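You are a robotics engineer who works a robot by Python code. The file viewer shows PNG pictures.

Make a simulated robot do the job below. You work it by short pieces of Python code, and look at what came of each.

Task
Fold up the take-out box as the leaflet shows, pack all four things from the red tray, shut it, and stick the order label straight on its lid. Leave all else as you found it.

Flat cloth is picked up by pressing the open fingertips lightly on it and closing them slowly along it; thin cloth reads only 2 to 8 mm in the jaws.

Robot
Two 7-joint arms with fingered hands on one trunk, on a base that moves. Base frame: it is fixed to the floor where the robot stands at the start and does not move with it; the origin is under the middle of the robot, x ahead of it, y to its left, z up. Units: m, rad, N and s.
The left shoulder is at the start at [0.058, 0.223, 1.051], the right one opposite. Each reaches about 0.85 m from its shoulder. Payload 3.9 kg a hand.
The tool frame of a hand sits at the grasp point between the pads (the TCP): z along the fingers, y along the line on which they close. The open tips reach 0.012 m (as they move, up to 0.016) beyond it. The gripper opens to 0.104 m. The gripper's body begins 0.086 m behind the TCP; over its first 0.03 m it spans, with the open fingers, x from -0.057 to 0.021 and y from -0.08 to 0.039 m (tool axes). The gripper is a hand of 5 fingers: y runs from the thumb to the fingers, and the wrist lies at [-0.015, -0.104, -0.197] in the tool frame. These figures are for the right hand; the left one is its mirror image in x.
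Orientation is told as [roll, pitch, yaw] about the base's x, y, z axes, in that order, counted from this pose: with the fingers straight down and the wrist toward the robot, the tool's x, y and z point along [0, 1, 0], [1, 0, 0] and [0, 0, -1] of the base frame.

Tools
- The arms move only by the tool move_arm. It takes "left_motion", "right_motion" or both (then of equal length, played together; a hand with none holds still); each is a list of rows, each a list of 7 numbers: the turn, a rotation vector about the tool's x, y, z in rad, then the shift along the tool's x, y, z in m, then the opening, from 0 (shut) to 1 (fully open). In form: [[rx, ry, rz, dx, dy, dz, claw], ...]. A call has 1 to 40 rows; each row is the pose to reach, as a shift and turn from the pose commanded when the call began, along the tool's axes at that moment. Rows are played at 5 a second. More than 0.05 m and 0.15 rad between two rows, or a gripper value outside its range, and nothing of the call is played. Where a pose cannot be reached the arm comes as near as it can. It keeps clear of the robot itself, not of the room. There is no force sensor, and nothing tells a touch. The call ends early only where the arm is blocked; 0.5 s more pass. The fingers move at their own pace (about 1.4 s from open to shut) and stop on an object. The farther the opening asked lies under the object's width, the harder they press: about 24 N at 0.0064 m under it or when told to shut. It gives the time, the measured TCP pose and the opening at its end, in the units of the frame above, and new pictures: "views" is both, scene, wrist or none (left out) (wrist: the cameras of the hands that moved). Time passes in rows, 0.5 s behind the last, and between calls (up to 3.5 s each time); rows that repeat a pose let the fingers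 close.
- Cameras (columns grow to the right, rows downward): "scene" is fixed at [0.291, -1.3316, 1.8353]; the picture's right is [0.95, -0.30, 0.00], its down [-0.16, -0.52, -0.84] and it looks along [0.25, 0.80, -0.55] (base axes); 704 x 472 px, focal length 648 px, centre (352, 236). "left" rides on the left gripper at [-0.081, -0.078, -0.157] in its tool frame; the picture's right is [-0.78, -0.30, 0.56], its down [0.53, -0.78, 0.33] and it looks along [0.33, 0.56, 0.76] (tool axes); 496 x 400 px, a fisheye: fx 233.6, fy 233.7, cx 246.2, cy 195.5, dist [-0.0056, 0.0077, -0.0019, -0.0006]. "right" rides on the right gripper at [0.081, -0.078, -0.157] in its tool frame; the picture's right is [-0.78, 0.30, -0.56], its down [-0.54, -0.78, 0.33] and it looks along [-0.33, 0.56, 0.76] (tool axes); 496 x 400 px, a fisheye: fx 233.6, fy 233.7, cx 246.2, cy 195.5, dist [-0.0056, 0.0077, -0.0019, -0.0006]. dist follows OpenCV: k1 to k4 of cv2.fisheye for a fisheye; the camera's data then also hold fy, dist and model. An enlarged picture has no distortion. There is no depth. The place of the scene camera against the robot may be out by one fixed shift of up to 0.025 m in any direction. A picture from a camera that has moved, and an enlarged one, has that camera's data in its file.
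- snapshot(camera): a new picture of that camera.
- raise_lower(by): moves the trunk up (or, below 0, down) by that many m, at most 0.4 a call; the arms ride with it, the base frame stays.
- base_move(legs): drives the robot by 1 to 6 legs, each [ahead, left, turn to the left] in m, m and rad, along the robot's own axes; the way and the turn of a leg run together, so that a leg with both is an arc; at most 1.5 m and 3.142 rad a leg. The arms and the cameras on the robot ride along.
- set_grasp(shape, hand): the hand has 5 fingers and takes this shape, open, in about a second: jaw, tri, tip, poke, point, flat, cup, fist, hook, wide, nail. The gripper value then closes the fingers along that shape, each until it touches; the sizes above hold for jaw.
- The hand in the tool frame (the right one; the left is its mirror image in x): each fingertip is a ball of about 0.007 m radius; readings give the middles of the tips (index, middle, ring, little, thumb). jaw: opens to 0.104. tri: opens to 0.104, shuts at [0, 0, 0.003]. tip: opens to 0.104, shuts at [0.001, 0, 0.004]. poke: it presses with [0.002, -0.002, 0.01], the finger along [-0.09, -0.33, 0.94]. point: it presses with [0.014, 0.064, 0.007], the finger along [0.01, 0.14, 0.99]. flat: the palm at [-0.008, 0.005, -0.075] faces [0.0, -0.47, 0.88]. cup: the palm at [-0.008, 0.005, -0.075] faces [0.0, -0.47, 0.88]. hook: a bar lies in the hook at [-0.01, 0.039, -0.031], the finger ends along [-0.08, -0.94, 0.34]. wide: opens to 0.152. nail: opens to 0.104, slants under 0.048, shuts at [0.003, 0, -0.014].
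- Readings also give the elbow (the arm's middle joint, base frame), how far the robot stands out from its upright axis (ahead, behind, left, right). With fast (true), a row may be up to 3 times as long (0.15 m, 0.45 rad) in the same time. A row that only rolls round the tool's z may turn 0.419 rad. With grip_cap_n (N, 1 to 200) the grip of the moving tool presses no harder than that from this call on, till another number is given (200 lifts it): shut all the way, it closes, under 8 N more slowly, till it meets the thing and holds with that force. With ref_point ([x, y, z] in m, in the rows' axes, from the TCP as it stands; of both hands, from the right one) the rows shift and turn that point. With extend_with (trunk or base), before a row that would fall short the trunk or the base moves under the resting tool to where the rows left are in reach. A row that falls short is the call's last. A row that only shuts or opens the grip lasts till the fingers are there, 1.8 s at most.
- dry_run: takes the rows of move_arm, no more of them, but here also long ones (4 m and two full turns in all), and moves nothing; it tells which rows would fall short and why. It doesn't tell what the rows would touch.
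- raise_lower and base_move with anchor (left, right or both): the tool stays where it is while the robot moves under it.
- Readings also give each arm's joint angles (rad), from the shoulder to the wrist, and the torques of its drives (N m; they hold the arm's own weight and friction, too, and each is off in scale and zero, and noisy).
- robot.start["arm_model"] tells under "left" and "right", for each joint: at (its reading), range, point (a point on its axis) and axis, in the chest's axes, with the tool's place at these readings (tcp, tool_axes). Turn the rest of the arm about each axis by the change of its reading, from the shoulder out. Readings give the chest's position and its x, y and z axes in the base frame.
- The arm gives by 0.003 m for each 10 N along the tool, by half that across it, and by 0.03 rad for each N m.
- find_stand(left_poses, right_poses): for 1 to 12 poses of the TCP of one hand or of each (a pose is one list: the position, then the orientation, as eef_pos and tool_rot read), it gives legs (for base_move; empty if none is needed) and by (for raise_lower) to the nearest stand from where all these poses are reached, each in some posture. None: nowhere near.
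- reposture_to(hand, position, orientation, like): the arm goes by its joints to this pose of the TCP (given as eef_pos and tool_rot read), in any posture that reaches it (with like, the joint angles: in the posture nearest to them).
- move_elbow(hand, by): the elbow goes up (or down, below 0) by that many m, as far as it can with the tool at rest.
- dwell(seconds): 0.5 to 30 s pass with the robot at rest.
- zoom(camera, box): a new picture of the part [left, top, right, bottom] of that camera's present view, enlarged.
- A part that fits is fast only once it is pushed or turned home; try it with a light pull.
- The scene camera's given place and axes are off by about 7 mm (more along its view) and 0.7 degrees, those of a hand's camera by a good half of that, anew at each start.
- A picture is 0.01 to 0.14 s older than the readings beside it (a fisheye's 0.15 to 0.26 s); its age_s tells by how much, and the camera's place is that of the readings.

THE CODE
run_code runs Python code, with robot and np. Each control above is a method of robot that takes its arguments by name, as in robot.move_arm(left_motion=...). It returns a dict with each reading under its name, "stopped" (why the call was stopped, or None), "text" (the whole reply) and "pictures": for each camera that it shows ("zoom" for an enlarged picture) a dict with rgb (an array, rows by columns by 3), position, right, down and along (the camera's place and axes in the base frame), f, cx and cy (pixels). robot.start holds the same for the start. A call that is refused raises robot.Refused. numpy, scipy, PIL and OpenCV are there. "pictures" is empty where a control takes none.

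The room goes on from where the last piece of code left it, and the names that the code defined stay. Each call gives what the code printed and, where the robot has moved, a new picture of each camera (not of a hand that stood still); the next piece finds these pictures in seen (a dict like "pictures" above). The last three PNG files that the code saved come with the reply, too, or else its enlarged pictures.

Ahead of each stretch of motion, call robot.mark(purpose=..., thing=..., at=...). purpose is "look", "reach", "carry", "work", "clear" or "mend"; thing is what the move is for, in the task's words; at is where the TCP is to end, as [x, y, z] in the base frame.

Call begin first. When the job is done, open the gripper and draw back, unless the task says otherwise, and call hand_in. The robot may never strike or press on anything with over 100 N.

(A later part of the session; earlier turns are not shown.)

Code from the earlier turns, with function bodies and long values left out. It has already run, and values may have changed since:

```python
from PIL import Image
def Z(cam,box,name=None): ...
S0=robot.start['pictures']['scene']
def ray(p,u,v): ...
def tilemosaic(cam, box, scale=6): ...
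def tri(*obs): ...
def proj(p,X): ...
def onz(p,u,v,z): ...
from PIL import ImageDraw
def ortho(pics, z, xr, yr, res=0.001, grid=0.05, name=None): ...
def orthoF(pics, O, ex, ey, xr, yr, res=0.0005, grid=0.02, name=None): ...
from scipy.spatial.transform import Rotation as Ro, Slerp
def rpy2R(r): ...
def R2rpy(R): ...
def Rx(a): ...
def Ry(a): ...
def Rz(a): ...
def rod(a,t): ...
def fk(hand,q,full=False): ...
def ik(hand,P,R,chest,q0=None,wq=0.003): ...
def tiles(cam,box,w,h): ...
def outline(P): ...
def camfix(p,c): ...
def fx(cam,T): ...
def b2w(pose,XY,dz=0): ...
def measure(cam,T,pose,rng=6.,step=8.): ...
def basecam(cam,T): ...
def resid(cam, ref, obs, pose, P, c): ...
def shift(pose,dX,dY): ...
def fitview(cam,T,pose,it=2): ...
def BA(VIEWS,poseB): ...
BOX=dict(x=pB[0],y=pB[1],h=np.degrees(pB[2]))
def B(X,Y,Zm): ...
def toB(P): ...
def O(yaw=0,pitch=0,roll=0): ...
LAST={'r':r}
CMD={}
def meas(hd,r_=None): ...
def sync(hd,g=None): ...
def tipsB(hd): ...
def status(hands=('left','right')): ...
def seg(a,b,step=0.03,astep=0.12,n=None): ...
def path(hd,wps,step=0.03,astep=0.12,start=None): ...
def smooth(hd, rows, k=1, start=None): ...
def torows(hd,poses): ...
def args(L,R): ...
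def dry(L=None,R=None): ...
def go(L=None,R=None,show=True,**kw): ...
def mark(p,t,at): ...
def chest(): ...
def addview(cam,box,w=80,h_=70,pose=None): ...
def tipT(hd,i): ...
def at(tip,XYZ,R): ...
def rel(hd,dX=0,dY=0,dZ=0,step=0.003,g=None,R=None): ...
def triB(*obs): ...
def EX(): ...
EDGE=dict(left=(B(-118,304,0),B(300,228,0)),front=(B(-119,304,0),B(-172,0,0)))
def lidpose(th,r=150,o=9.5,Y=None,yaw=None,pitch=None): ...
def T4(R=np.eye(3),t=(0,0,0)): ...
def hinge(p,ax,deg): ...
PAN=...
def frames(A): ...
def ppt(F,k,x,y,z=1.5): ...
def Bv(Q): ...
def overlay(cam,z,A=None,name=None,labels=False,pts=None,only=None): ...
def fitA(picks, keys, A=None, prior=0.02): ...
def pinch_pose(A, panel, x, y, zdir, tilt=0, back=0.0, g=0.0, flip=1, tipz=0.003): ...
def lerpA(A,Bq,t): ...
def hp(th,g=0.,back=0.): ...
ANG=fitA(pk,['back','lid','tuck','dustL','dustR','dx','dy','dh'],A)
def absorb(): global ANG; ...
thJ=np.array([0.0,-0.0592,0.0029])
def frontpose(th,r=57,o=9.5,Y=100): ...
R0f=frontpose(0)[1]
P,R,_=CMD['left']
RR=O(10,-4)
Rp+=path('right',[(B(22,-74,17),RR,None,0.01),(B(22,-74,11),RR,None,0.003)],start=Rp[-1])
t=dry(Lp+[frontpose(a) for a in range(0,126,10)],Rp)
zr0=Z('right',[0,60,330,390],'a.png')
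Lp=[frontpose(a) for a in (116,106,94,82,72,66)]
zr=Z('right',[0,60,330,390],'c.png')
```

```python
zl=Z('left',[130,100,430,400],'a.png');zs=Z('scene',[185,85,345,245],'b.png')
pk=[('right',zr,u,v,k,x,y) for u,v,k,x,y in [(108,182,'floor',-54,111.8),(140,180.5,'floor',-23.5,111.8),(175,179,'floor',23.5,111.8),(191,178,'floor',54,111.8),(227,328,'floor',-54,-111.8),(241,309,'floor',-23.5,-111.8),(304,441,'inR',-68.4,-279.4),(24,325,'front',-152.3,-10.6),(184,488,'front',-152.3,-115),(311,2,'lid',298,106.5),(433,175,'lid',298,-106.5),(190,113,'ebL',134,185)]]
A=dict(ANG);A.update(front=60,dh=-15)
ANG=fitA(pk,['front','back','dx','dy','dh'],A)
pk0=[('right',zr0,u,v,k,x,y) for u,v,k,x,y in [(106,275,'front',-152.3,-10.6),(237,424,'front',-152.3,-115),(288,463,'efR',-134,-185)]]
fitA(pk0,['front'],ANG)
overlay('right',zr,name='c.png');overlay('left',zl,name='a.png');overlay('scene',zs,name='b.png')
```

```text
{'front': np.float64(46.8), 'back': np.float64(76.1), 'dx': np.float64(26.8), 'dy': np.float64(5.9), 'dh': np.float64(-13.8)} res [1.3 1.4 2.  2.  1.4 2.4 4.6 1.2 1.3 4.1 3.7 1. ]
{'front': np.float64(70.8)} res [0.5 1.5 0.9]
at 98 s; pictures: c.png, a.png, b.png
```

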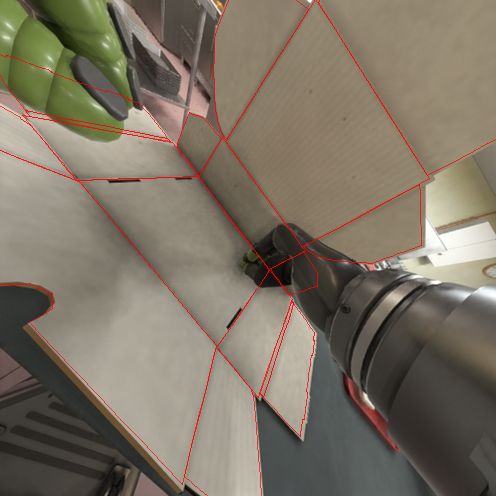

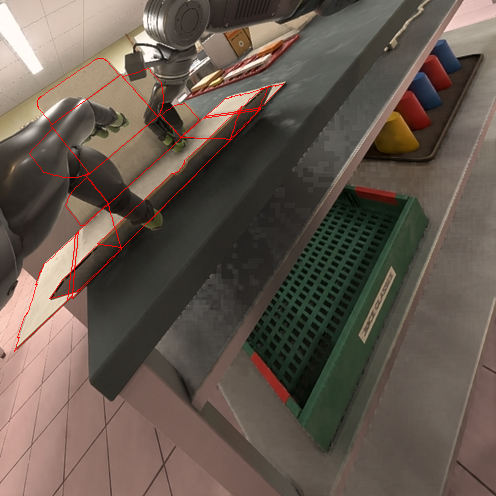

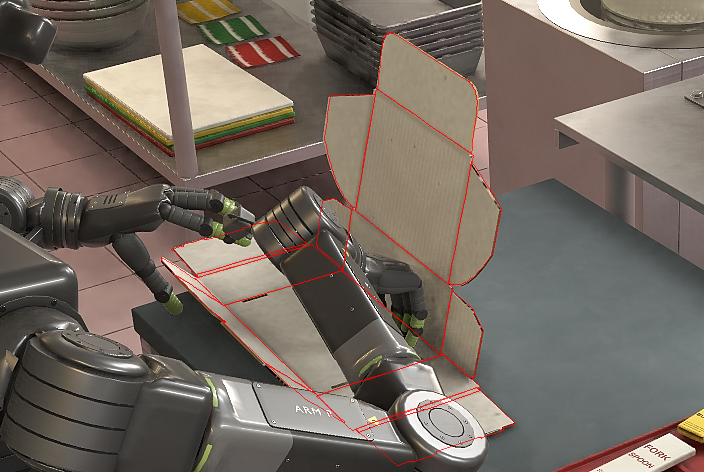

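```python
ANG['back']=79.;absorb()
for k,v in EDGE.items():print(k,toB(v[0]).round(0),toB(v[1]).round(0))
sync('left');sync('right');status()
bk=np.array([0.0,0.003,0.003])
def frontpose(th,r=56,o=11,Y=5):
    t=np.radians(th);R=O(-48,np.interp(th,[40,120],[-56,-42]))
    return (at(bk,(-74.3-r*np.cos(t)-o*np.sin(t),Y,1.5+r*np.sin(t)-o*np.cos(t)),R),R,0.05)
Rf=frontpose(40)[1]
Lp=smooth('left',path('left',[(at(bk,(-165,75,75),Rf),Rf,0.45,0.022),(at(bk,(-160,30,36),Rf),Rf,0.05,0.022),(at(bk,(-135,8,32),Rf),Rf,0.05,0.015)]))
RR=O(86,-0.7)
Rp=path('right',[(toB and B(*(toB(CMD['right'][0])+[-4,3,16])),None,None,0.02)])
Rp=smooth('right',Rp+path('right',[(B(-2,-50,34),O(60,-2),0.25,0.02),(B(6,-45,30),RR,1.0,0.02)],start=Rp[-1],astep=0.13))
Rp+=path('right',[(B(8,-44,22),RR,1.0,0.005),(B(8,-44,10.5),RR,1.0,0.004)],start=Rp[-1])
t=dry(Lp+[frontpose(a) for a in range(40,130,10)],Rp)
```

```text
left [-162.  174.    0.] [263. 186.   0.]
front [-163.  174.    0.] [-152. -134.    0.]
t 98.5 stopped None
left tcp [-116.9   34.9   94.5] err [0. 0. 0.] rot err [0. 0. 0.] w 0.1029 q [ 0.07  0.74  0.07  2.39  1.22 -0.69 -0.28]
   index [-83.9   7.1 132.6] middle [-73.8  21.2 133.3] thumb [-151.2   55.9   51.5] tq [3.79, 6.0, 2.81, 3.57, 0.64, 0.98, 0.03]
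right tcp [ 18.5 -76.9  13.3] err [0. 0. 0.] rot err [0. 0. 0.] w 0.0 q [ 1.21  0.26 -1.13  1.78  0.47 -1.55  1.  ]
   index [ 21.  -69.3   8.7] middle [ 25.1 -86.8  10. ] thumb [ 20.8 -76.5  13.1] tq [9.7, -0.25, 2.83, 1.55, 0.87, -0.41, -0.14]
every row is in reach
left fingertips at the last pose, as now bent (base frame): [[0.525, 0.491, 0.881], [0.535, 0.504, 0.881], [0.542, 0.52, 0.884], [0.537, 0.54, 0.896], [0.453, 0.541, 0.804]]
right fingertips at the last pose, as now bent (base frame): [[0.56, 0.488, 0.79], [0.578, 0.489, 0.792], [0.592, 0.495, 0.794], [0.607, 0.499, 0.807], [0.567, 0.487, 0.795]]
at 98 s; pictures: scene
```

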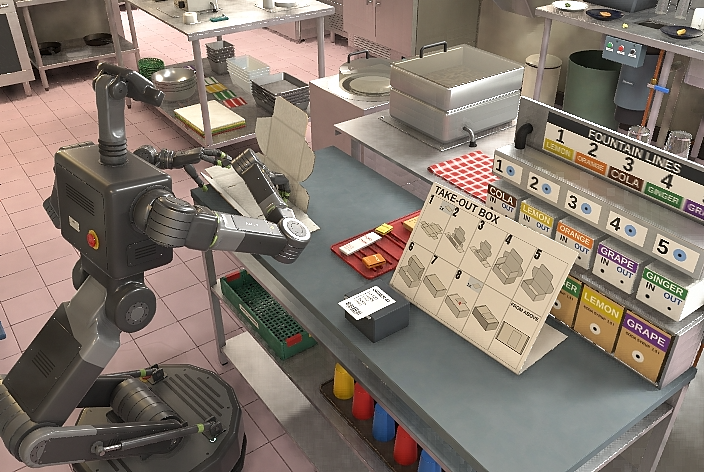

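```python
P,R,g=CMD['right'];CMD['right']=(P-Rz(30.6)@np.array([4.4,0.7,2.3])/1000,Ro.from_rotvec(-np.radians([0.5,-0.4,0])).as_matrix()@R,g)
Rp=path('right',[(B(*(toB(CMD['right'][0])+[-2,3,18])),None,None,0.02)])
Rp=smooth('right',Rp+path('right',[(B(-2,-50,34),O(60,-2),0.25,0.02),(B(6,-45,30),RR,1.0,0.02)],start=Rp[-1],astep=0.13))
Rp+=path('right',[(B(8,-44,22),RR,1.0,0.003),(B(8,-44,10.5),RR,1.0,0.004)],start=Rp[-1])
mark('reach','take-out box',Lp[-1][0])
go(Lp,Rp,grip_cap_n=200)
zr=Z('right',[0,60,330,390]);overlay('right',zr,name='a.png');zl=Z('left',[130,50,430,350]);overlay('left',zl,name='b.png')
```

```text
t 102.1 stopped None
left tcp [-138.4   11.6   30.7] err [-0.6  0.5 -0.5] rot err [0.2 0.1 0.3] w 0.0057 q [-0.04  0.55  0.08  2.12  1.95 -0.83 -1.22]
   index [-136.5    1.9   36.8] middle [-123.5   12.5   36.8] thumb [-140.7   13.4   20.1] tq [3.51, 4.63, 2.07, 3.96, 1.05, 0.21, 0.1]
right tcp [  8.5 -42.7  13. ] err [0.5 1.3 2.5] rot err [ 0.8  0.2 -0.1] w 0.0943 q [ 1.3   0.26 -1.08  1.44  1.28 -1.2  -0.3 ]
   index [ 7.3 15.6 12.6] middle [23.6 15.5  9.7] thumb [   3.5 -102.6   10.1] tq [12.07, 0.65, 3.85, 1.52, -0.28, 0.09, 0.06]
at 104 s; pictures: scene, right, left, a.png, b.png
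```

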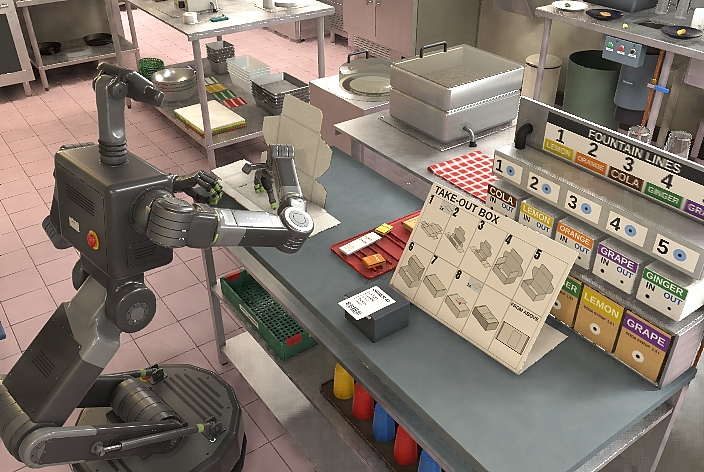

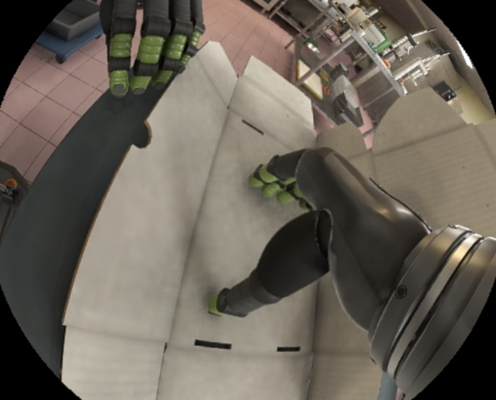

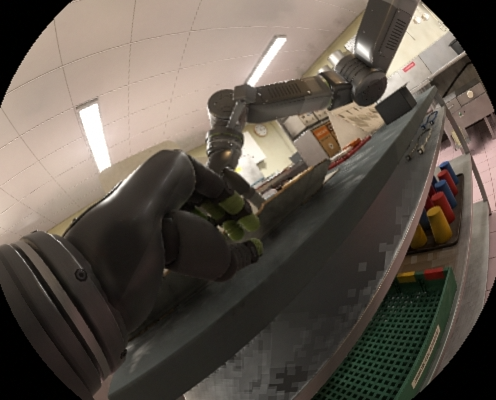

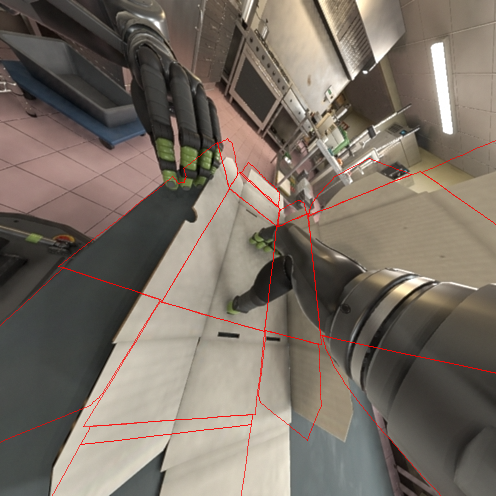

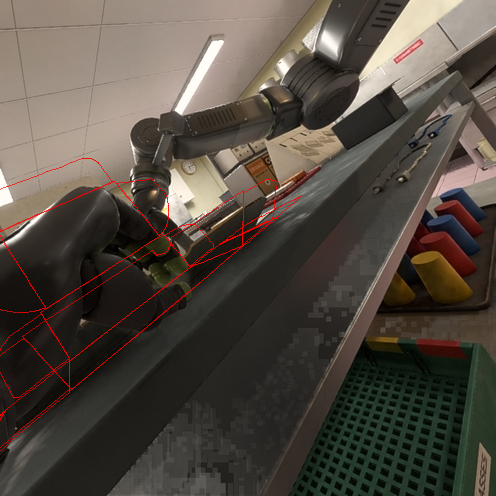

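```python
zs=Z('scene',[200,85,360,245],'a.png')
pk=[('right',zr,u,v,k,x,y) for u,v,k,x,y in [(219,334,'floor',-54,-111.8),(238,336,'floor',-23.5,-111.8),(266,338,'floor',23.5,-111.8),(280,340,'floor',54,-111.8),(246,208,'floor',-54,111.8),(256,217,'floor',-23.5,111.8),(115,343,'front',-152.3,-115),(184,222,'front',-152.3,-10.6),(197,337,'floor',-75,-116),(292,400,'ebR',79,-183),(345,441,'ebR',134,-185)]]
A=dict(ANG);A.update(dx=20,dy=20)
ANG=fitA(pk,['front','back','dx','dy','dh'],A)
overlay('right',zr,name='b.png');overlay('scene',zs,name='a.png')
```

```text
{'front': np.float64(31.8), 'back': np.float64(78.6), 'dx': np.float64(41.4), 'dy': np.float64(-15.2), 'dh': np.float64(6.4)} res [1.  1.5 1.4 2.3 5.2 1.  0.4 0.4 3.3 4.2 1.6]
at 106 s; pictures: b.png, a.png
```

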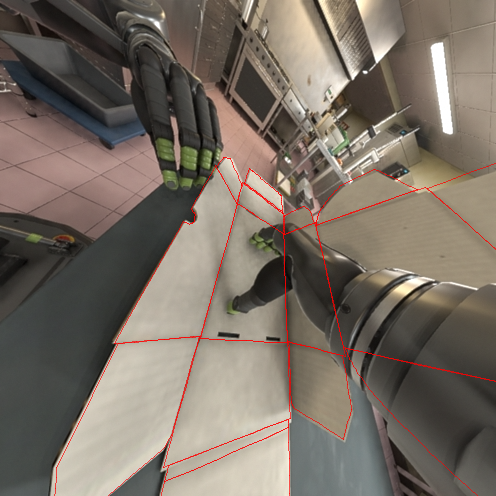

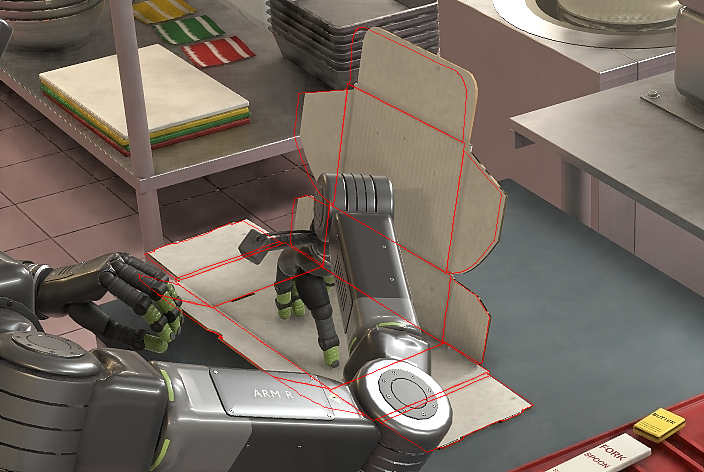

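```python
absorb()
for k,v in EDGE.items():print(k,toB(v[0]).round(0),toB(v[1]).round(0))
def frontpose(th,r=56,o=11,Y=0):
    t=np.radians(th);R=O(-50,np.interp(th,[25,120],[-54,-42]))
    return (at(bk,(-74.3-r*np.cos(t)-o*np.sin(t),Y,1.5+r*np.sin(t)-o*np.cos(t)),R),R,0.0)
Rf=frontpose(25)[1];RR=O(84,-0.3)
Rp=smooth('right',path('right',[(CMD['right'][0]+[0,0,0.012],None,None,0.012),(B(10,-42,22),RR,1.0,0.015)]))
Rp+=path('right',[(B(10,-42,9.5),RR,1.0,0.004)],start=Rp[-1])
Lp=path('left',[(at(bk,(-172,18,19),Rf),Rf,0.0,0.005),(at(bk,(-160,12,18),Rf),Rf,0.0,0.004)])
t=dry(Lp+[frontpose(a) for a in range(25,130,10)],Rp)
mark('mend','take-out box',Lp[-1][0])
go(Lp,Rp)
zr=Z('right',[60,0,330,390]);overlay('right',zr,name='a.png');zl=Z('left',[180,140,340,300]);overlay('left',zl,name='b.png',only=['front'])
```

```text
left [-181.  211.    0.] [243. 175.   0.]
front [-182.  211.    0.] [-206.  -97.    0.]
every row is in reach
left fingertips at the last pose, as now bent (base frame): [[0.548, 0.497, 0.846], [0.555, 0.513, 0.846], [0.561, 0.529, 0.849], [0.561, 0.546, 0.86], [0.537, 0.51, 0.834]]
right fingertips at the last pose, as now bent (base frame): [[0.597, 0.544, 0.795], [0.613, 0.55, 0.793], [0.629, 0.555, 0.797], [0.644, 0.556, 0.815], [0.635, 0.437, 0.794]]
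t 110.4 stopped None
left tcp [-165.8   17.1   17. ] err [-3.1  1.9 -0.4] rot err [0.  0.1 0.3] w 0.0 q [-0.04  0.52 -0.04  2.17  1.74 -0.68 -1.11]
   index [-166.5    7.6   18.7] middle [-153.5   20.3   16.9] thumb [-164.8   16.    17.3] tq [3.51, 3.22, 1.65, 3.45, 0.32, 0.78, 0.03]
right tcp [ 10.7 -40.9  11.2] err [0.7 1.1 1.7] rot err [ 1.1 -0.2 -0.1] w 0.0937 q [ 1.35  0.22 -1.04  1.19  1.39 -1.23 -0.59]
   index [11.6 17.3 10.5] middle [28.2 17.3  9.3] thumb [   3.6 -100.7    8.5] tq [13.97, 0.0, 3.12, 0.77, -0.28, -0.4, 0.06]
at 112 s; pictures: scene, right, left, a.png, b.png
```

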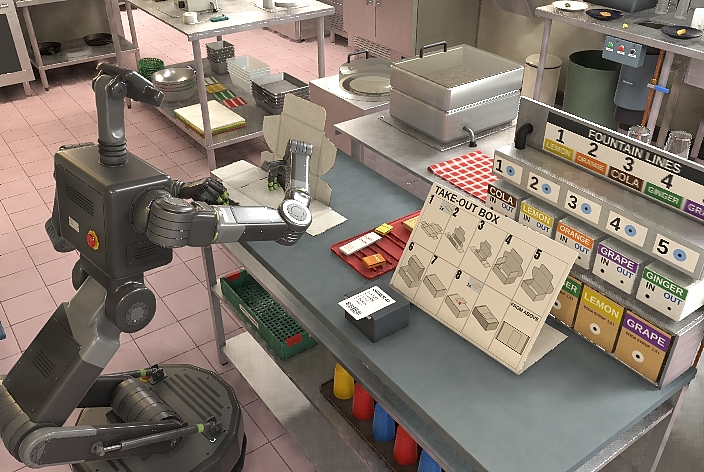

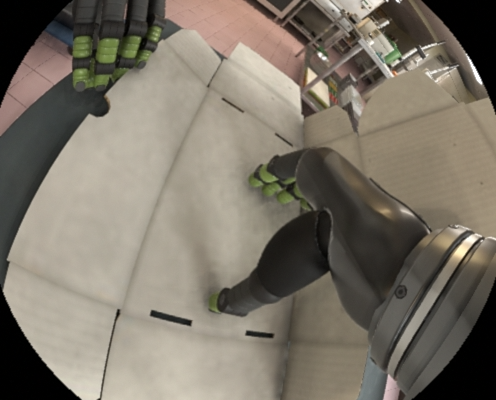

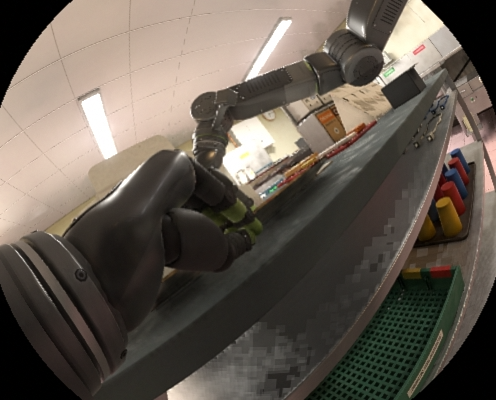

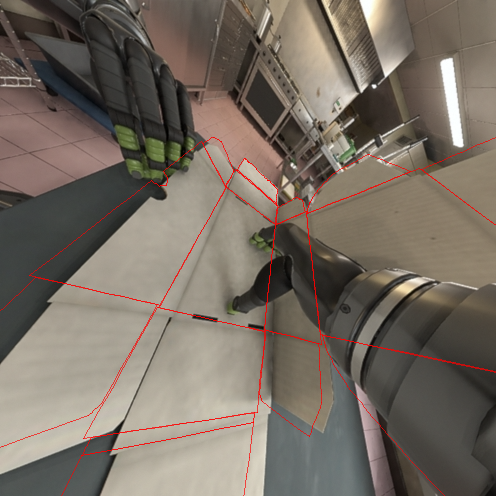

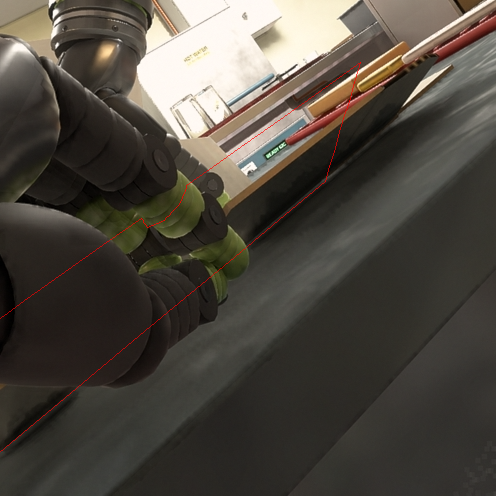

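```python
def zoomcam(box):
    l,t,r_,b=box;s=min(704/(r_-l),472/(b-t));p=dict(S0);p['f']=S0['f']*s;p['cx']=(S0['cx']-(l+r_)/2)*s+352;p['cy']=(S0['cy']-(t+b)/2)*s+236;return fx('scene',p)
def ontool(p,u,v,hd,r_,xp):
    P,R=meas(hd,r_);o=R.T@(p['position']-P);d=R.T@ray(p,u,v);return ((o+d*(xp/1000-o[0])/d[0])*1000).round(1)
p=zoomcam([195,95,295,175])
for n,u,v,xp in [('idx tip',484,363,-6),('DIP',475,342,-14),('PIP',452,298,-14),('MCP',414,217,-10),('th tip',233,391,0),('th IP',243,356,-8),('th mid',258,285,-2),('th base',282,208,-2),('palm top',330,110,10),('knuckle top',415,165,10),('flange c',215,100,10),('palm bottom',345,232,-20),('cam',153,113,-81),('wrist',60,45,-20)]:
    print('L',n,ontool(p,u,v,'left',robot.start,xp))
p=zoomcam([265,205,365,280])
for n,u,v,xp in [('lit PIP',468,320,-50),('lit DIP',500,352,-50),('lit tip',516,385,-43),('lit MCP',425,252,-45),('ring PIP',512,300,-36),('ring MCP',440,215,-28),('mid PIP',524,268,-19),('th IP',197,362,-8),('th tip',175,407,0),('th base',222,225,0)]:
    print('R',n,ontool(p,u,v,'right',robot.start,xp))
zs=Z('scene',[200,85,360,245],'a.png')
pk=[('right',zr,u,v,k,x,y) for u,v,k,x,y in [(193,315,'floor',-54,-111.8),(217,319,'floor',-23.5,-111.8),(248,326,'floor',23.5,-111.8),(264,328,'floor',54,-111.8),(48,303,'front',-152.3,-115),(151,197,'front',-152.3,-10.6),(170,318,'floor',-75,-116),(273,405,'ebR',79,-183),(325,432,'ebR',134,-185),(244,157,'inL',-68.4,279.4),(277,190,'inL',68.4,279.4)]]
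ANG=fitA(pk,['front','back','dx','dy','dh'])
overlay('right',zr,name='b.png');overlay('scene',zs,name='a.png')
```

```text
L idx tip [-6.  59.6  3.8]
L DIP [-14.   55.  -11.5]
L PIP [-14.   45.9 -35.5]
L MCP [-10.   32.2 -76.4]
L th tip [  0.  -58.1   3.9]
L th IP [ -8.  -52.3 -17.1]
L th mid [ -2.  -41.1 -48.8]
L th base [ -2.  -26.4 -85.2]
L palm top [  10.     1.3 -124.7]
L knuckle top [ 10.   37.6 -93.1]
L flange c [  10.   -49.6 -135.7]
L palm bottom [-20.   -1.1 -77.7]
L cam [ -81.   -84.  -169.9]
L wrist [ -20.  -115.4 -180.9]
R lit PIP [-50.   38.8 -48.2]
R lit DIP [-50.   50.1 -32.3]
R lit tip [-43.   57.6 -11.6]
R lit MCP [-45.   25.4 -76.1]
R ring PIP [-36.   58.6 -43.3]
R ring MCP [-28.   35.5 -78.5]
R mid PIP [-19.   68.  -43.9]
R th IP [ -8.  -49.1 -20.3]
R th tip [  0.  -56.6   3.2]
R th base [  0.  -35.6 -70.6]
{'front': np.float64(22.6), 'back': np.float64(70.9), 'dx': np.float64(10.9), 'dy': np.float64(-4.4), 'dh': np.float64(2.5)} res [1.6 1.8 2.  2.4 0.7 0.5 1.  5.7 2.1 4.6 2. ]
at 114 s; pictures: b.png, a.png
```

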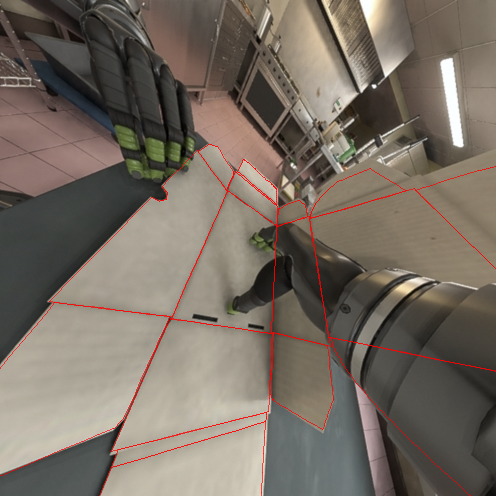

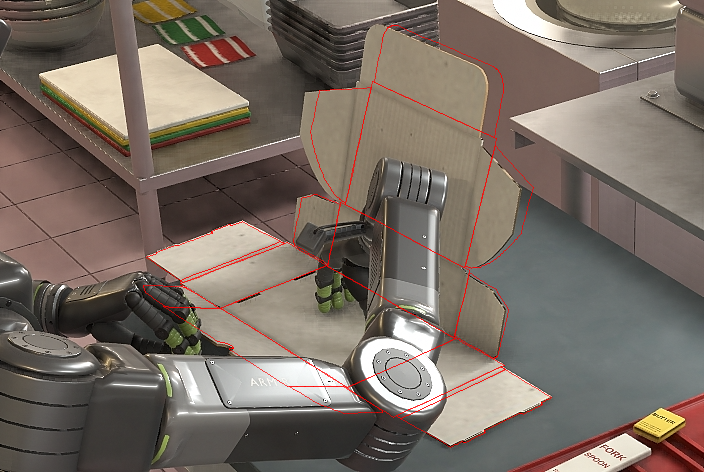

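```python
ANG['back']=79.;absorb()
from matplotlib.path import Path as MP
OPEN=np.array([[6,59,3],[-11,59,4],[-28,60,0],[-43,57,-19],[0,-60,2.]]);SHUT=np.array([[6,7,4],[-11,7,4],[-27,8,0],[-42,10,-12],[0,-8,3.]])
FLAT=np.array([[11.5,95,-23],[-10.5,105,-18.5],[-32,96,-22],[-55.5,73,-33],[44,54,-46.]])
MCP=np.array([[10,31,-78],[-11,37,-84],[-30,33,-80],[-48,24,-78],[0,-28,-85.]])
FN=['index','middle','ring','little','thumb'];SHAPE={'left':'jaw','right':'jaw'};CUSTOM={}
def spheres(hd,g,shape=None):
    shape=shape or SHAPE[hd]
    T=FLAT if shape=='flat' else (SHUT+(OPEN-SHUT)*g if shape=='jaw' else CUSTOM[shape](g))
    S=[]
    for i in range(5):
        b=MCP[i] if not(i==4 and shape=='flat') else np.array([12,-22,-92.])
        for t in np.linspace(0,1,12):
            c=b+(T[i]-b)*t;r=8.5 if i<4 else np.interp(t,[0,.35,.55,.8,1],[16,15,10,9,8.5])
            if shape=='jaw' and i in(1,2):c=c+np.array([0,(4+5*g)*np.sin(np.pi*t),0])
            S.append((FN[i]+('_tip' if t>.9 else ''),c,r))
    for x in (8,-10,-27,-42):
        for t in np.linspace(0,1,6):S.append(('palm',np.array([x+(-15-x)*.4*(1-t),-45+70*t,-135+47*t]),16))
    for t in np.linspace(0,1,4):S.append(('wrist',np.array([-15,-66-38*t,-147-50*t]),34+11*t))
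    S.append(('cam',np.array([81,-84,-170.]),25))
    C=np.array([s[1] for s in S]);C[:,0]*=(1 if hd=='right' else -1)
    return np.array([s[0] for s in S]),C,np.array([s[2] for s in S],float)
def handB(hd,pose,shape=None):
    n,C,r_=spheres(hd,pose[2],shape);return n,toB(pose[0]+C/1000@pose[1].T),r_
def pdist(F,k,Q):
    L=(np.linalg.inv(F[k])@np.c_[Q,np.ones(len(Q))].T).T[:,:3];ol=np.array(PAN[k][3],float);a=ol;b=np.roll(ol,-1,0)
    t=np.clip(np.einsum('nmk,mk->nm',L[:,None,:2]-a,b-a)/((b-a)**2).sum(1),0,1)
    d2=np.linalg.norm(L[:,None,:2]-(a+t[...,None]*(b-a)),axis=2).min(1);d2[MP(ol).contains_points(L[:,:2])]=0
    return np.hypot(d2,L[:,2]-1.5)-1.5
def tdist(Q):
    W=Bv(Q);o=[]
    for k,sg in (('left',1),('front',-1)):
        a,b=EDGE[k];d=(b-a)/np.linalg.norm(b-a);n=np.array([-d[1],d[0],0])*sg;o.append(np.maximum((W-a)@n*1000,0))
    return np.sqrt(o[0]**2+o[1]**2+np.maximum(Q[:,2],0)**2)
def clr(hd,pose,A=None,thr=6,other=None,shape=None):
    n,Q,r_=handB(hd,pose,shape);F=frames(A or ANG);out={}
    D={k:pdist(F,k,Q)-r_ for k in PAN};D['table']=tdist(Q)-r_
    if other is not None:
        oh='left' if hd=='right' else 'right';n2,Q2,r2=handB(oh,other);D['hand']=(np.linalg.norm(Q[:,None]-Q2[None],axis=2)-r2[None]).min(1)-r_-10
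    for k,d in D.items():
        s=[]
        for part in dict.fromkeys(n[np.argsort(d)]):
            m=d[n==part].min()
            if m<thr and len(s)<3:s.append('%s %.0f'%(part,m))
        if s:out[k]=', '.join(s)
    return out
def check(hd,poses,As=None,thr=6,other=None,shape=None):
    oh='left' if hd=='right' else 'right'
    for i,p in enumerate(poses):
        o=CMD[oh] if other is None else other[min(i,len(other)-1)]
        c=clr(hd,p,As[i] if As else None,thr,o,shape)
        if c:print(i,toB(p[0]).round(0),c)
def drawhand(I,cam,z,hd,pose=None):
    pose=pose or (*meas(hd),CMD[hd][2]);n,Q,r_=handB(hd,pose);p=fx(cam,z);d=ImageDraw.Draw(I,'RGBA')
    for q,rr in zip(Bv(Q),r_):
        dist=(q-p['position'])@p['along']
        if dist<0.03:continue
        u=proj(p,q);s=p['f']*rr/1000/dist;d.ellipse([u[0]-s,u[1]-s,u[0]+s,u[1]+s],outline=(0,255,255,110))
    return I
print(clr('left',CMD['left'],other=CMD['right']),clr('right',CMD['right']))
I=Image.fromarray(zs['rgb']);drawhand(I,'scene',zs,'left');drawhand(I,'scene',zs,'right').save('a.png')
I=Image.fromarray(zr['rgb']);drawhand(I,'right',zr,'left').save('b.png')
Lp=smooth('left',path('left',[(B(-215,25,28),O(-42,-48),0.0,0.015),(B(-262,35,50),O(-22,-25),0.0,0.02)]))
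check('left',Lp);dry(Lp)
```

```text
Traceback (most recent call last):
  File "code61", line 2, in <module>
    from matplotlib.path import Path as MP
ModuleNotFoundError: No module named 'matplotlib'
at 114 s; pictures: none, as the robot has not moved
```

```python
print(ANG['dx'],BOX)
def inpoly(ol,P):
    a=ol;b=np.roll(ol,-1,0);x=P[:,0:1];y=P[:,1:2]
    c=((a[:,1]>y)!=(b[:,1]>y))&(x<(b[:,0]-a[:,0])*(y-a[:,1])/(b[:,1]-a[:,1]+1e-12)+a[:,0]);return c.sum(1)%2==1
OPEN=np.array([[6,59,3],[-11,59,4],[-28,60,0],[-43,57,-19],[0,-60,2.]]);SHUT=np.array([[6,7,4],[-11,7,4],[-27,8,0],[-42,10,-12],[0,-8,3.]])
FLAT=np.array([[11.5,95,-23],[-10.5,105,-18.5],[-32,96,-22],[-55.5,73,-33],[44,54,-46.]])
MCP=np.array([[10,31,-78],[-11,37,-84],[-30,33,-80],[-48,24,-78],[0,-28,-85.]])
FN=['index','middle','ring','little','thumb'];SHAPE={'left':'jaw','right':'jaw'};CUSTOM={}
def spheres(hd,g,shape=None):
    shape=shape or SHAPE[hd]
    T=FLAT if shape=='flat' else (SHUT+(OPEN-SHUT)*g if shape=='jaw' else CUSTOM[shape](g))
    S=[]
    for i in range(5):
        b=MCP[i] if not(i==4 and shape=='flat') else np.array([12,-22,-92.])
        for t in np.linspace(0,1,12):
            c=b+(T[i]-b)*t;r=8.5 if i<4 else np.interp(t,[0,.35,.55,.8,1],[16,15,10,9,8.5])
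            if shape=='jaw' and i in(1,2):c=c+np.array([0,(4+5*g)*np.sin(np.pi*t),0])
            S.append((FN[i]+('_tip' if t>.9 else ''),c,r))
    for x in (8,-10,-27,-42):
        for t in np.linspace(0,1,6):S.append(('palm',np.array([x+(-15-x)*.4*(1-t),-45+70*t,-135+47*t]),16))
    for t in np.linspace(0,1,4):S.append(('wrist',np.array([-15,-66-38*t,-147-50*t]),34+11*t))
    S.append(('cam',np.array([81,-84,-170.]),25))
    C=np.array([s[1] for s in S]);C[:,0]*=(1 if hd=='right' else -1)
    return np.array([s[0] for s in S]),C,np.array([s[2] for s in S],float)
def handB(hd,pose,shape=None):
    n,C,r_=spheres(hd,pose[2],shape);return n,toB(pose[0]+C/1000@pose[1].T),r_
def pdist(F,k,Q):
    L=(np.linalg.inv(F[k])@np.c_[Q,np.ones(len(Q))].T).T[:,:3];ol=np.array(PAN[k][3],float);a=ol;b=np.roll(ol,-1,0)
    t=np.clip(np.einsum('nmk,mk->nm',L[:,None,:2]-a,b-a)/((b-a)**2).sum(1),0,1)
    d2=np.linalg.norm(L[:,None,:2]-(a+t[...,None]*(b-a)),axis=2).min(1);d2[inpoly(ol,L[:,:2])]=0
    return np.hypot(d2,L[:,2]-1.5)-1.5
def tdist(Q):
    W=Bv(Q);o=[]
    for k,sg in (('left',1),('front',-1)):
        a,b=EDGE[k];d=(b-a)/np.linalg.norm(b-a);n=np.array([-d[1],d[0],0])*sg;o.append(np.maximum((W-a)@n*1000,0))
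    return np.sqrt(o[0]**2+o[1]**2+np.maximum(Q[:,2],0)**2)
def clr(hd,pose,A=None,thr=6,other=None,shape=None):
    n,Q,r_=handB(hd,pose,shape);F=frames(A or ANG);out={}
    D={k:pdist(F,k,Q)-r_ for k in PAN};D['table']=tdist(Q)-r_
    if other is not None:
        oh='left' if hd=='right' else 'right';n2,Q2,r2=handB(oh,other);D['hand']=(np.linalg.norm(Q[:,None]-Q2[None],axis=2)-r2[None]).min(1)-r_-10
    for k,d in D.items():
        s=[]
        for part in dict.fromkeys(n[np.argsort(d)]):
            m=d[n==part].min()
            if m<thr and len(s)<3:s.append('%s %.0f'%(part,m))
        if s:out[k]=', '.join(s)
    return out
def check(hd,poses,As=None,thr=6,other=None,shape=None):
    oh='left' if hd=='right' else 'right'
    for i,p in enumerate(poses):
        o=CMD[oh] if other is None else other[min(i,len(other)-1)]
        c=clr(hd,p,As[i] if As else None,thr,o,shape)
        if c:print(i,toB(p[0]).round(0),c)
def drawhand(I,cam,z,hd,pose=None):
    pose=pose or (*meas(hd),CMD[hd][2]);n,Q,r_=handB(hd,pose);p=fx(cam,z);d=ImageDraw.Draw(I,'RGBA')
    for q,rr in zip(Bv(Q),r_):
        dist=(q-p['position'])@p['along']
        if dist<0.03:continue
        u=proj(p,q);s=p['f']*rr/1000/dist;d.ellipse([u[0]-s,u[1]-s,u[0]+s,u[1]+s],outline=(0,255,255,110))
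    return I
print(clr('left',CMD['left'],other=CMD['right']),clr('right',CMD['right']))
I=Image.fromarray(zs['rgb']);drawhand(I,'scene',zs,'left');drawhand(I,'scene',zs,'right').save('a.png')
I=Image.fromarray(zr['rgb']);drawhand(I,'right',zr,'left').save('b.png')
Lp=smooth('left',path('left',[(B(-215,25,28),O(-42,-48),0.0,0.015),(B(-262,35,50),O(-22,-25),0.0,0.02)]))
check('left',Lp);dry(Lp)
```

```text
0.0 {'x': np.float64(0.6052010090810581), 'y': np.float64(0.523957645630497), 'h': np.float64(25.73849890806619)}
{'front': 'little_tip -7, ring_tip -6, ring -1', 'table': 'thumb_tip 1'} {'floor': 'middle_tip -6, index_tip -5, thumb_tip -4', 'table': 'middle_tip -3, index_tip -2, thumb_tip -1'}
0 [-187.   26.   21.] {'front': 'little_tip 2', 'table': 'thumb_tip 4'}
left hand would fall short: row 4, 5, 6, 7, 8 (row 4: joint 4 at its end (1 is at the shoulder); short by 0.004 m and 0.035 rad; the last pose is in reach with the trunk moved by 0.1 m; with extend_with the robot looks for a place from which the rows are in reach)
left fingertips at the last pose, as now bent (base frame): [[0.36, 0.438, 0.837], [0.356, 0.455, 0.837], [0.351, 0.47, 0.84], [0.355, 0.487, 0.855], [0.353, 0.444, 0.838]]
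at 116 s; pictures: scene, a.png, b.png
```

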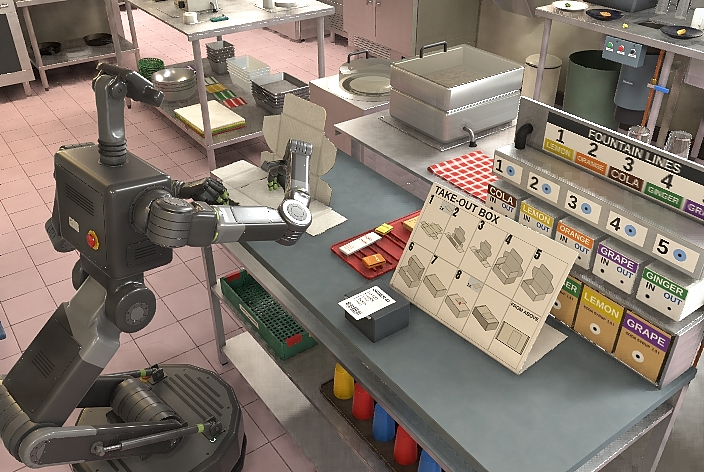

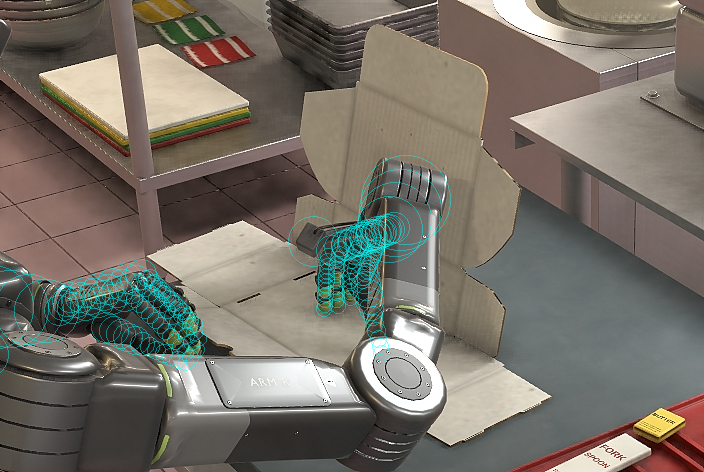

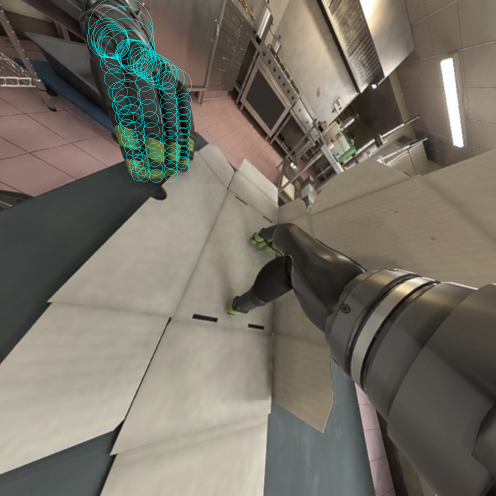

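```python
Lp=path('left',[(B(-225,70,28),O(-50,-50),0.0,0.018)])
t=dry(Lp);assert t.startswith('every')
mark('mend','take-out box',Lp[-1][0]);go(Lp,show=False)
LAST['r']=robot.set_grasp(shape='flat',hand='left');SHAPE['left']='flat';sync('left',1.0)
zr=Z('right',[0,0,330,390],'a.png');overlay('right',zr,name='b.png');print(LAST['r']['left_fingertips'])
```

```text
every row is in reach
left fingertips at the last pose, as now bent (base frame): [[0.375, 0.483, 0.818], [0.38, 0.499, 0.817], [0.381, 0.516, 0.818], [0.387, 0.531, 0.833], [0.372, 0.492, 0.816]]
[[-0.0123, 0.0928, -0.02], [0.0111, 0.0991, -0.0133], [0.0337, 0.0948, -0.0203], [0.0548, 0.0699, -0.0319], [-0.0451, 0.0538, -0.0465]]
at 123 s; pictures: scene, left, a.png, b.png
```

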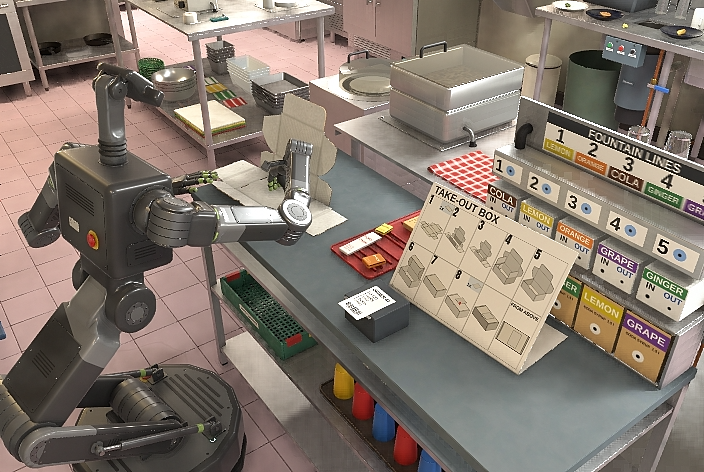

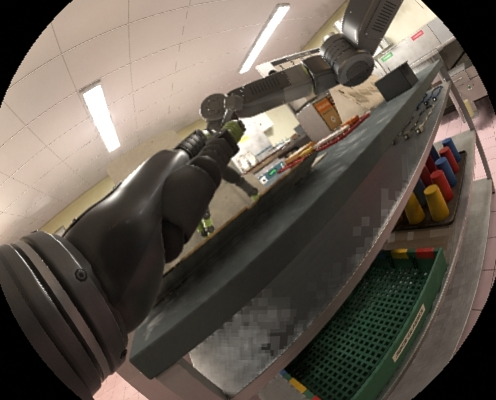

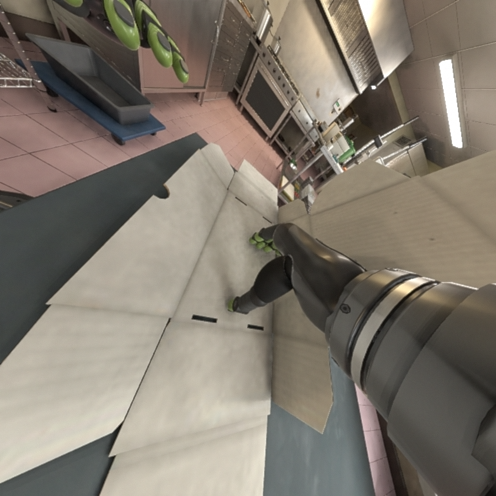

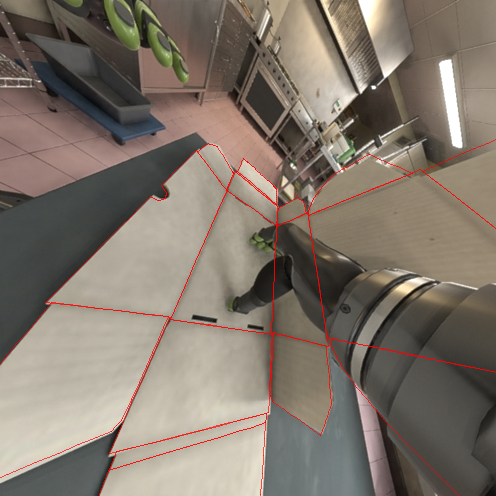

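```python
def withA(**k):
    A=dict(ANG);A.update(k);return A
def touch(hd,pose,panel,A,side=-1,gap=0.,parts=None):
    # shift the pose along the panel's normal till the hand just touches it from the given side (-1: outer side)
    F=frames(A);n_=Rz(BOX['h'])@F[panel][:3,2]*side;P=pose[0]+n_*0.04
    for _ in range(25):
        n,Q,r_=handB(hd,(P,pose[1],pose[2]));d=pdist(F,panel,Q)-r_
        if parts:d=d[[x.split('_')[0] in parts for x in n]]
        e=d.min()-gap;P=P-n_*e/1000
        if abs(e)<.05:break
    return (P,pose[1],pose[2])
rgL=np.array([0.032,0.096,-0.022])
def frontflat(th,r=55,Y=12):
    t=np.radians(th);R=O(np.interp(th,[20,70,125],[-46,-46,-40]),np.interp(th,[20,60,125],[-17,-16,-4]))
    p=(at(rgL,(-74.3-r*np.cos(t),Y,1.5+r*np.sin(t)),R),R,1.0)
    return touch('left',p,'front',withA(front=th))
Rf=O(-46,-17)
pre=smooth('left',path('left',[(at(rgL,(-178,42,40),Rf),Rf,1.0,0.025),(at(rgL,(-168,36,12.5),Rf),Rf,1.0,0.014)]))
pre+=path('left',[(at(rgL,(-132,14,12),Rf),Rf,1.0,0.011)],start=pre[-1])
ths=[28,36,46,57,68,79,90,100,109,116,121,125,126,126]
arc=[frontflat(t) for t in ths]
check('left',pre);check('left',arc,[withA(front=t) for t in ths])
print([toB(p[0]+p[1]@rgL).round(0) for p in arc]);dry(pre+arc);print(clr('right',CMD['right'],withA(front=128)))
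```

```text
7 [-250.   75.  -37.] {'table': 'middle_tip 3, ring_tip 4, index_tip 5'}
8 [-241.   70.  -37.] {'table': 'middle_tip 3, ring_tip 4, index_tip 5'}
9 [-232.   64.  -37.] {'front': 'little_tip 5', 'table': 'middle_tip 3, ring_tip 4, index_tip 4'}
10 [-223.   59.  -37.] {'front': 'little 1, little_tip 2, ring 3', 'table': 'middle_tip 3, ring_tip 4, index_tip 4'}
11 [-214.   53.  -37.] {'front': 'little -4, ring -2, little_tip -2', 'table': 'middle_tip 3, ring_tip 4, index_tip 4'}
0 [-212.   51.  -34.] {'front': 'little 0, little_tip 1, ring 2', 'table': 'middle_tip 5'}
1 [-209.   51.  -25.] {'front': 'little_tip -0, little 1, ring_tip 3'}
2 [-204.   52.  -16.] {'front': 'little_tip -0, little 2, ring_tip 2'}
3 [-197.   52.   -7.] {'front': 'little_tip -0, ring_tip 2, little 4'}
4 [-189.   53.    3.] {'front': 'little_tip 0, ring_tip 1, little 6'}
5 [-180.   52.   11.] {'front': 'little_tip 0, ring_tip 0'}
6 [-172.   52.   17.] {'front': 'ring_tip 0, little_tip 1'}
7 [-164.   51.   21.] {'front': 'ring_tip 0, little_tip 3'}
8 [-156.   50.   23.] {'front': 'ring_tip -0, little_tip 5'}
9 [-151.   49.   24.] {'front': 'ring_tip 0, middle_tip 5'}
10 [-147.   49.   24.] {'front': 'ring_tip -0, middle_tip 4'}
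11 [-144.   48.   24.] {'front': 'ring_tip 0, middle_tip 4'}
12 [-143.   48.   23.] {'front': 'ring_tip -0, middle_tip 4'}
13 [-143.   48.   23.] {'front': 'ring_tip -0, middle_tip 4'}
[array([-130.,   12.,   15.]), array([-126.,   12.,   23.]), array([-121.,   12.,   32.]), array([-114.,   12.,   41.]), array([-105.,   12.,   48.]), array([-95.,  12.,  54.]), array([-84.,  12.,  56.]), array([-75.,  12.,  57.]), array([-66.,  12.,  57.]), array([-59.,  12.,  55.]), array([-55.,  12.,  54.]), array([-51.,  12.,  52.]), array([-50.,  12.,  52.]), array([-50.,  12.,  52.])]
left hand would fall short: row 5 (row 5: joint 4 at its end (1 is at the shoulder); short by 0.004 m and 0.052 rad; another posture of the arm reaches the last pose; with extend_with the robot looks for a place from which the rows are in reach)
left fingertips at the last pose, as now bent (base frame): [[0.544, 0.47, 0.844], [0.56, 0.49, 0.839], [0.556, 0.514, 0.844], [0.54, 0.541, 0.854], [0.498, 0.453, 0.864]]
{'floor': 'middle_tip -6, index_tip -5, thumb_tip -4', 'front': 'thumb 2', 'table': 'middle_tip -3, index_tip -2, thumb_tip -1'}
at 125 s; pictures: scene
```

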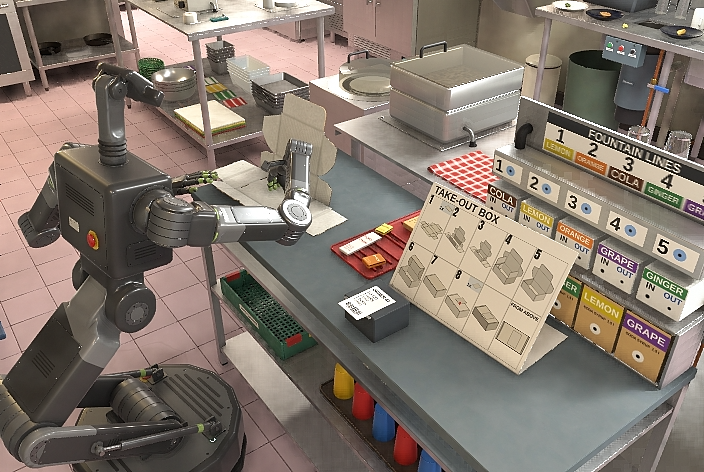

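```python
def frontflat(th,r=55,Y=12):
    t=np.radians(th);R=O(np.interp(th,[20,70,125],[-50,-46,-40]),np.interp(th,[20,60,125],[-20,-17,-4]))
    p=(at(rgL,(-74.3-r*np.cos(t),Y,1.5+r*np.sin(t)),R),R,1.0)
    return touch('left',p,'front',withA(front=th))
Rf=O(-52,-21)
pre=smooth('left',path('left',[(at(rgL,(-176,46,40),O(-53,-26)),O(-53,-26),1.0,0.025),(at(rgL,(-168,40,12),Rf),Rf,1.0,0.014)]))
pre+=path('left',[(at(rgL,(-135,15,11.5),Rf),Rf,1.0,0.011)],start=pre[-1])
arc=[frontflat(t) for t in ths]
check('left',pre,thr=3);t=dry(pre+arc)
if t.startswith('every'):
    mark('work','take-out box',arc[-1][0])
    go(pre+arc[:3])
    zr=Z('right',[0,0,330,390]);overlay('right',zr,withA(front=46),name='a.png')
```

```text
8 [-219.   66.  -43.] {'front': 'little 3'}
9 [-211.   60.  -43.] {'front': 'little -1, little_tip 1, ring 1', 'table': 'middle_tip 3, ring_tip 3'}
every row is in reach
left fingertips at the last pose, as now bent (base frame): [[0.544, 0.47, 0.844], [0.56, 0.49, 0.839], [0.556, 0.514, 0.844], [0.54, 0.541, 0.854], [0.498, 0.453, 0.864]]
t 130.3 stopped None
left tcp [-202.9   54.9  -19.4] err [-0.9  1.7 -1. ] rot err [ 0.1  0.2 -0. ] w 0.0959 q [ 0.19  0.76 -0.22  2.37  0.98 -1.06 -0.16]
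   index [-155.3  -15.2   33.5] middle [-131.2   -8.5   31.1] thumb [-206.    -1.2   42.4] tq [5.47, 4.91, 3.26, 4.13, 0.42, 1.36, 0.0]
at 131 s; pictures: scene, left, a.png
```

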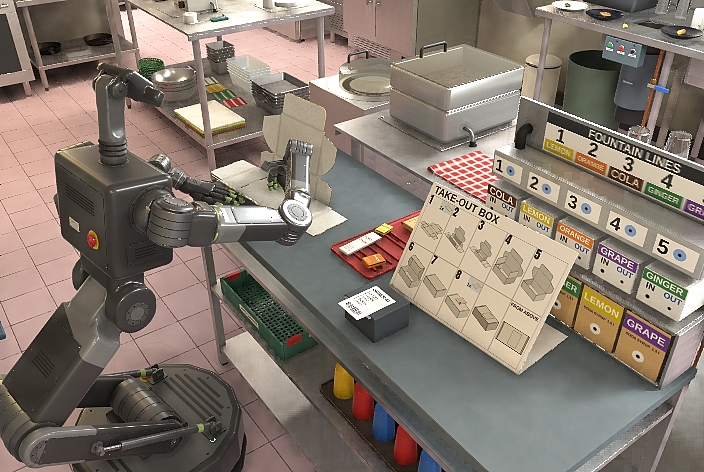

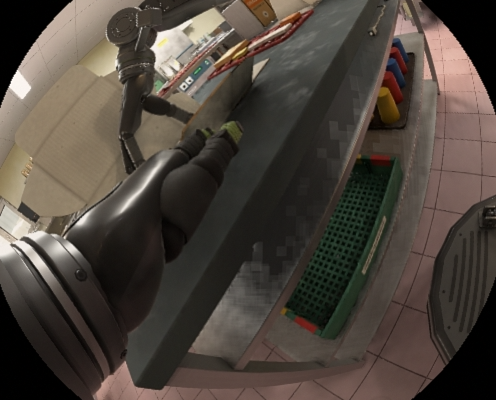

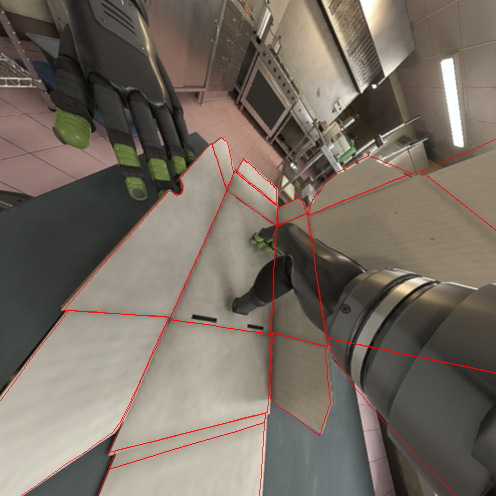

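```python
go(arc[3:]);status(['right'])
zr0=Z('right',[0,0,330,390]);overlay('right',zr0,withA(front=126),name='a.png')
bkp=[frontflat(t) for t in (120,110,98,86,76,70)]
mark('clear','take-out box',bkp[-1][0]);go(bkp)
zr=Z('right',[0,0,330,390]);overlay('right',zr,withA(front=88),name='b.png')
```

```text
t 135.8 stopped None
left tcp [-143.7   47.1   24.4] err [-0.9 -0.9  1.1] rot err [ 0.3 -0.6 -0.4] w 0.0959 q [ 0.7   0.61 -0.45  2.22  0.89 -1.52  0.14]
   index [-79.9 -22.7  56.5] middle [-57.5 -12.4  51.7] thumb [-129.6  -17.6   75.2] tq [8.46, 2.34, 3.3, 2.26, -0.69, 0.83, 0.15]
t 135.8 stopped None
right tcp [  0.7 -36.1  11.7] err [3.2 1.4 2.2] rot err [ 1.2 -0.2 -0.1] w 0.0908 q [ 1.35  0.21 -1.04  1.19  1.39 -1.24 -0.58]
   index [ 4.  22.  11.1] middle [19.4 20.6  9.4] thumb [ -8.7 -90.3   8. ] tq [11.72, 0.47, 2.4, 0.98, -0.2, -0.58, -0.08]
t 138.3 stopped None
left tcp [-185.5   51.3    2.5] err [ 1.5 -1.1 -0.8] rot err [ 0.4 -0.  -0. ] w 0.0959 q [ 0.35  0.73 -0.28  2.37  0.95 -1.22 -0.04]
   index [-134.   -19.2   51. ] middle [-110.3  -11.6   48.1] thumb [-184.8   -7.3   62. ] tq [5.41, 4.54, 2.76, 3.21, 0.45, 0.94, 0.03]
at 139 s; pictures: scene, left, a.png, b.png
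```

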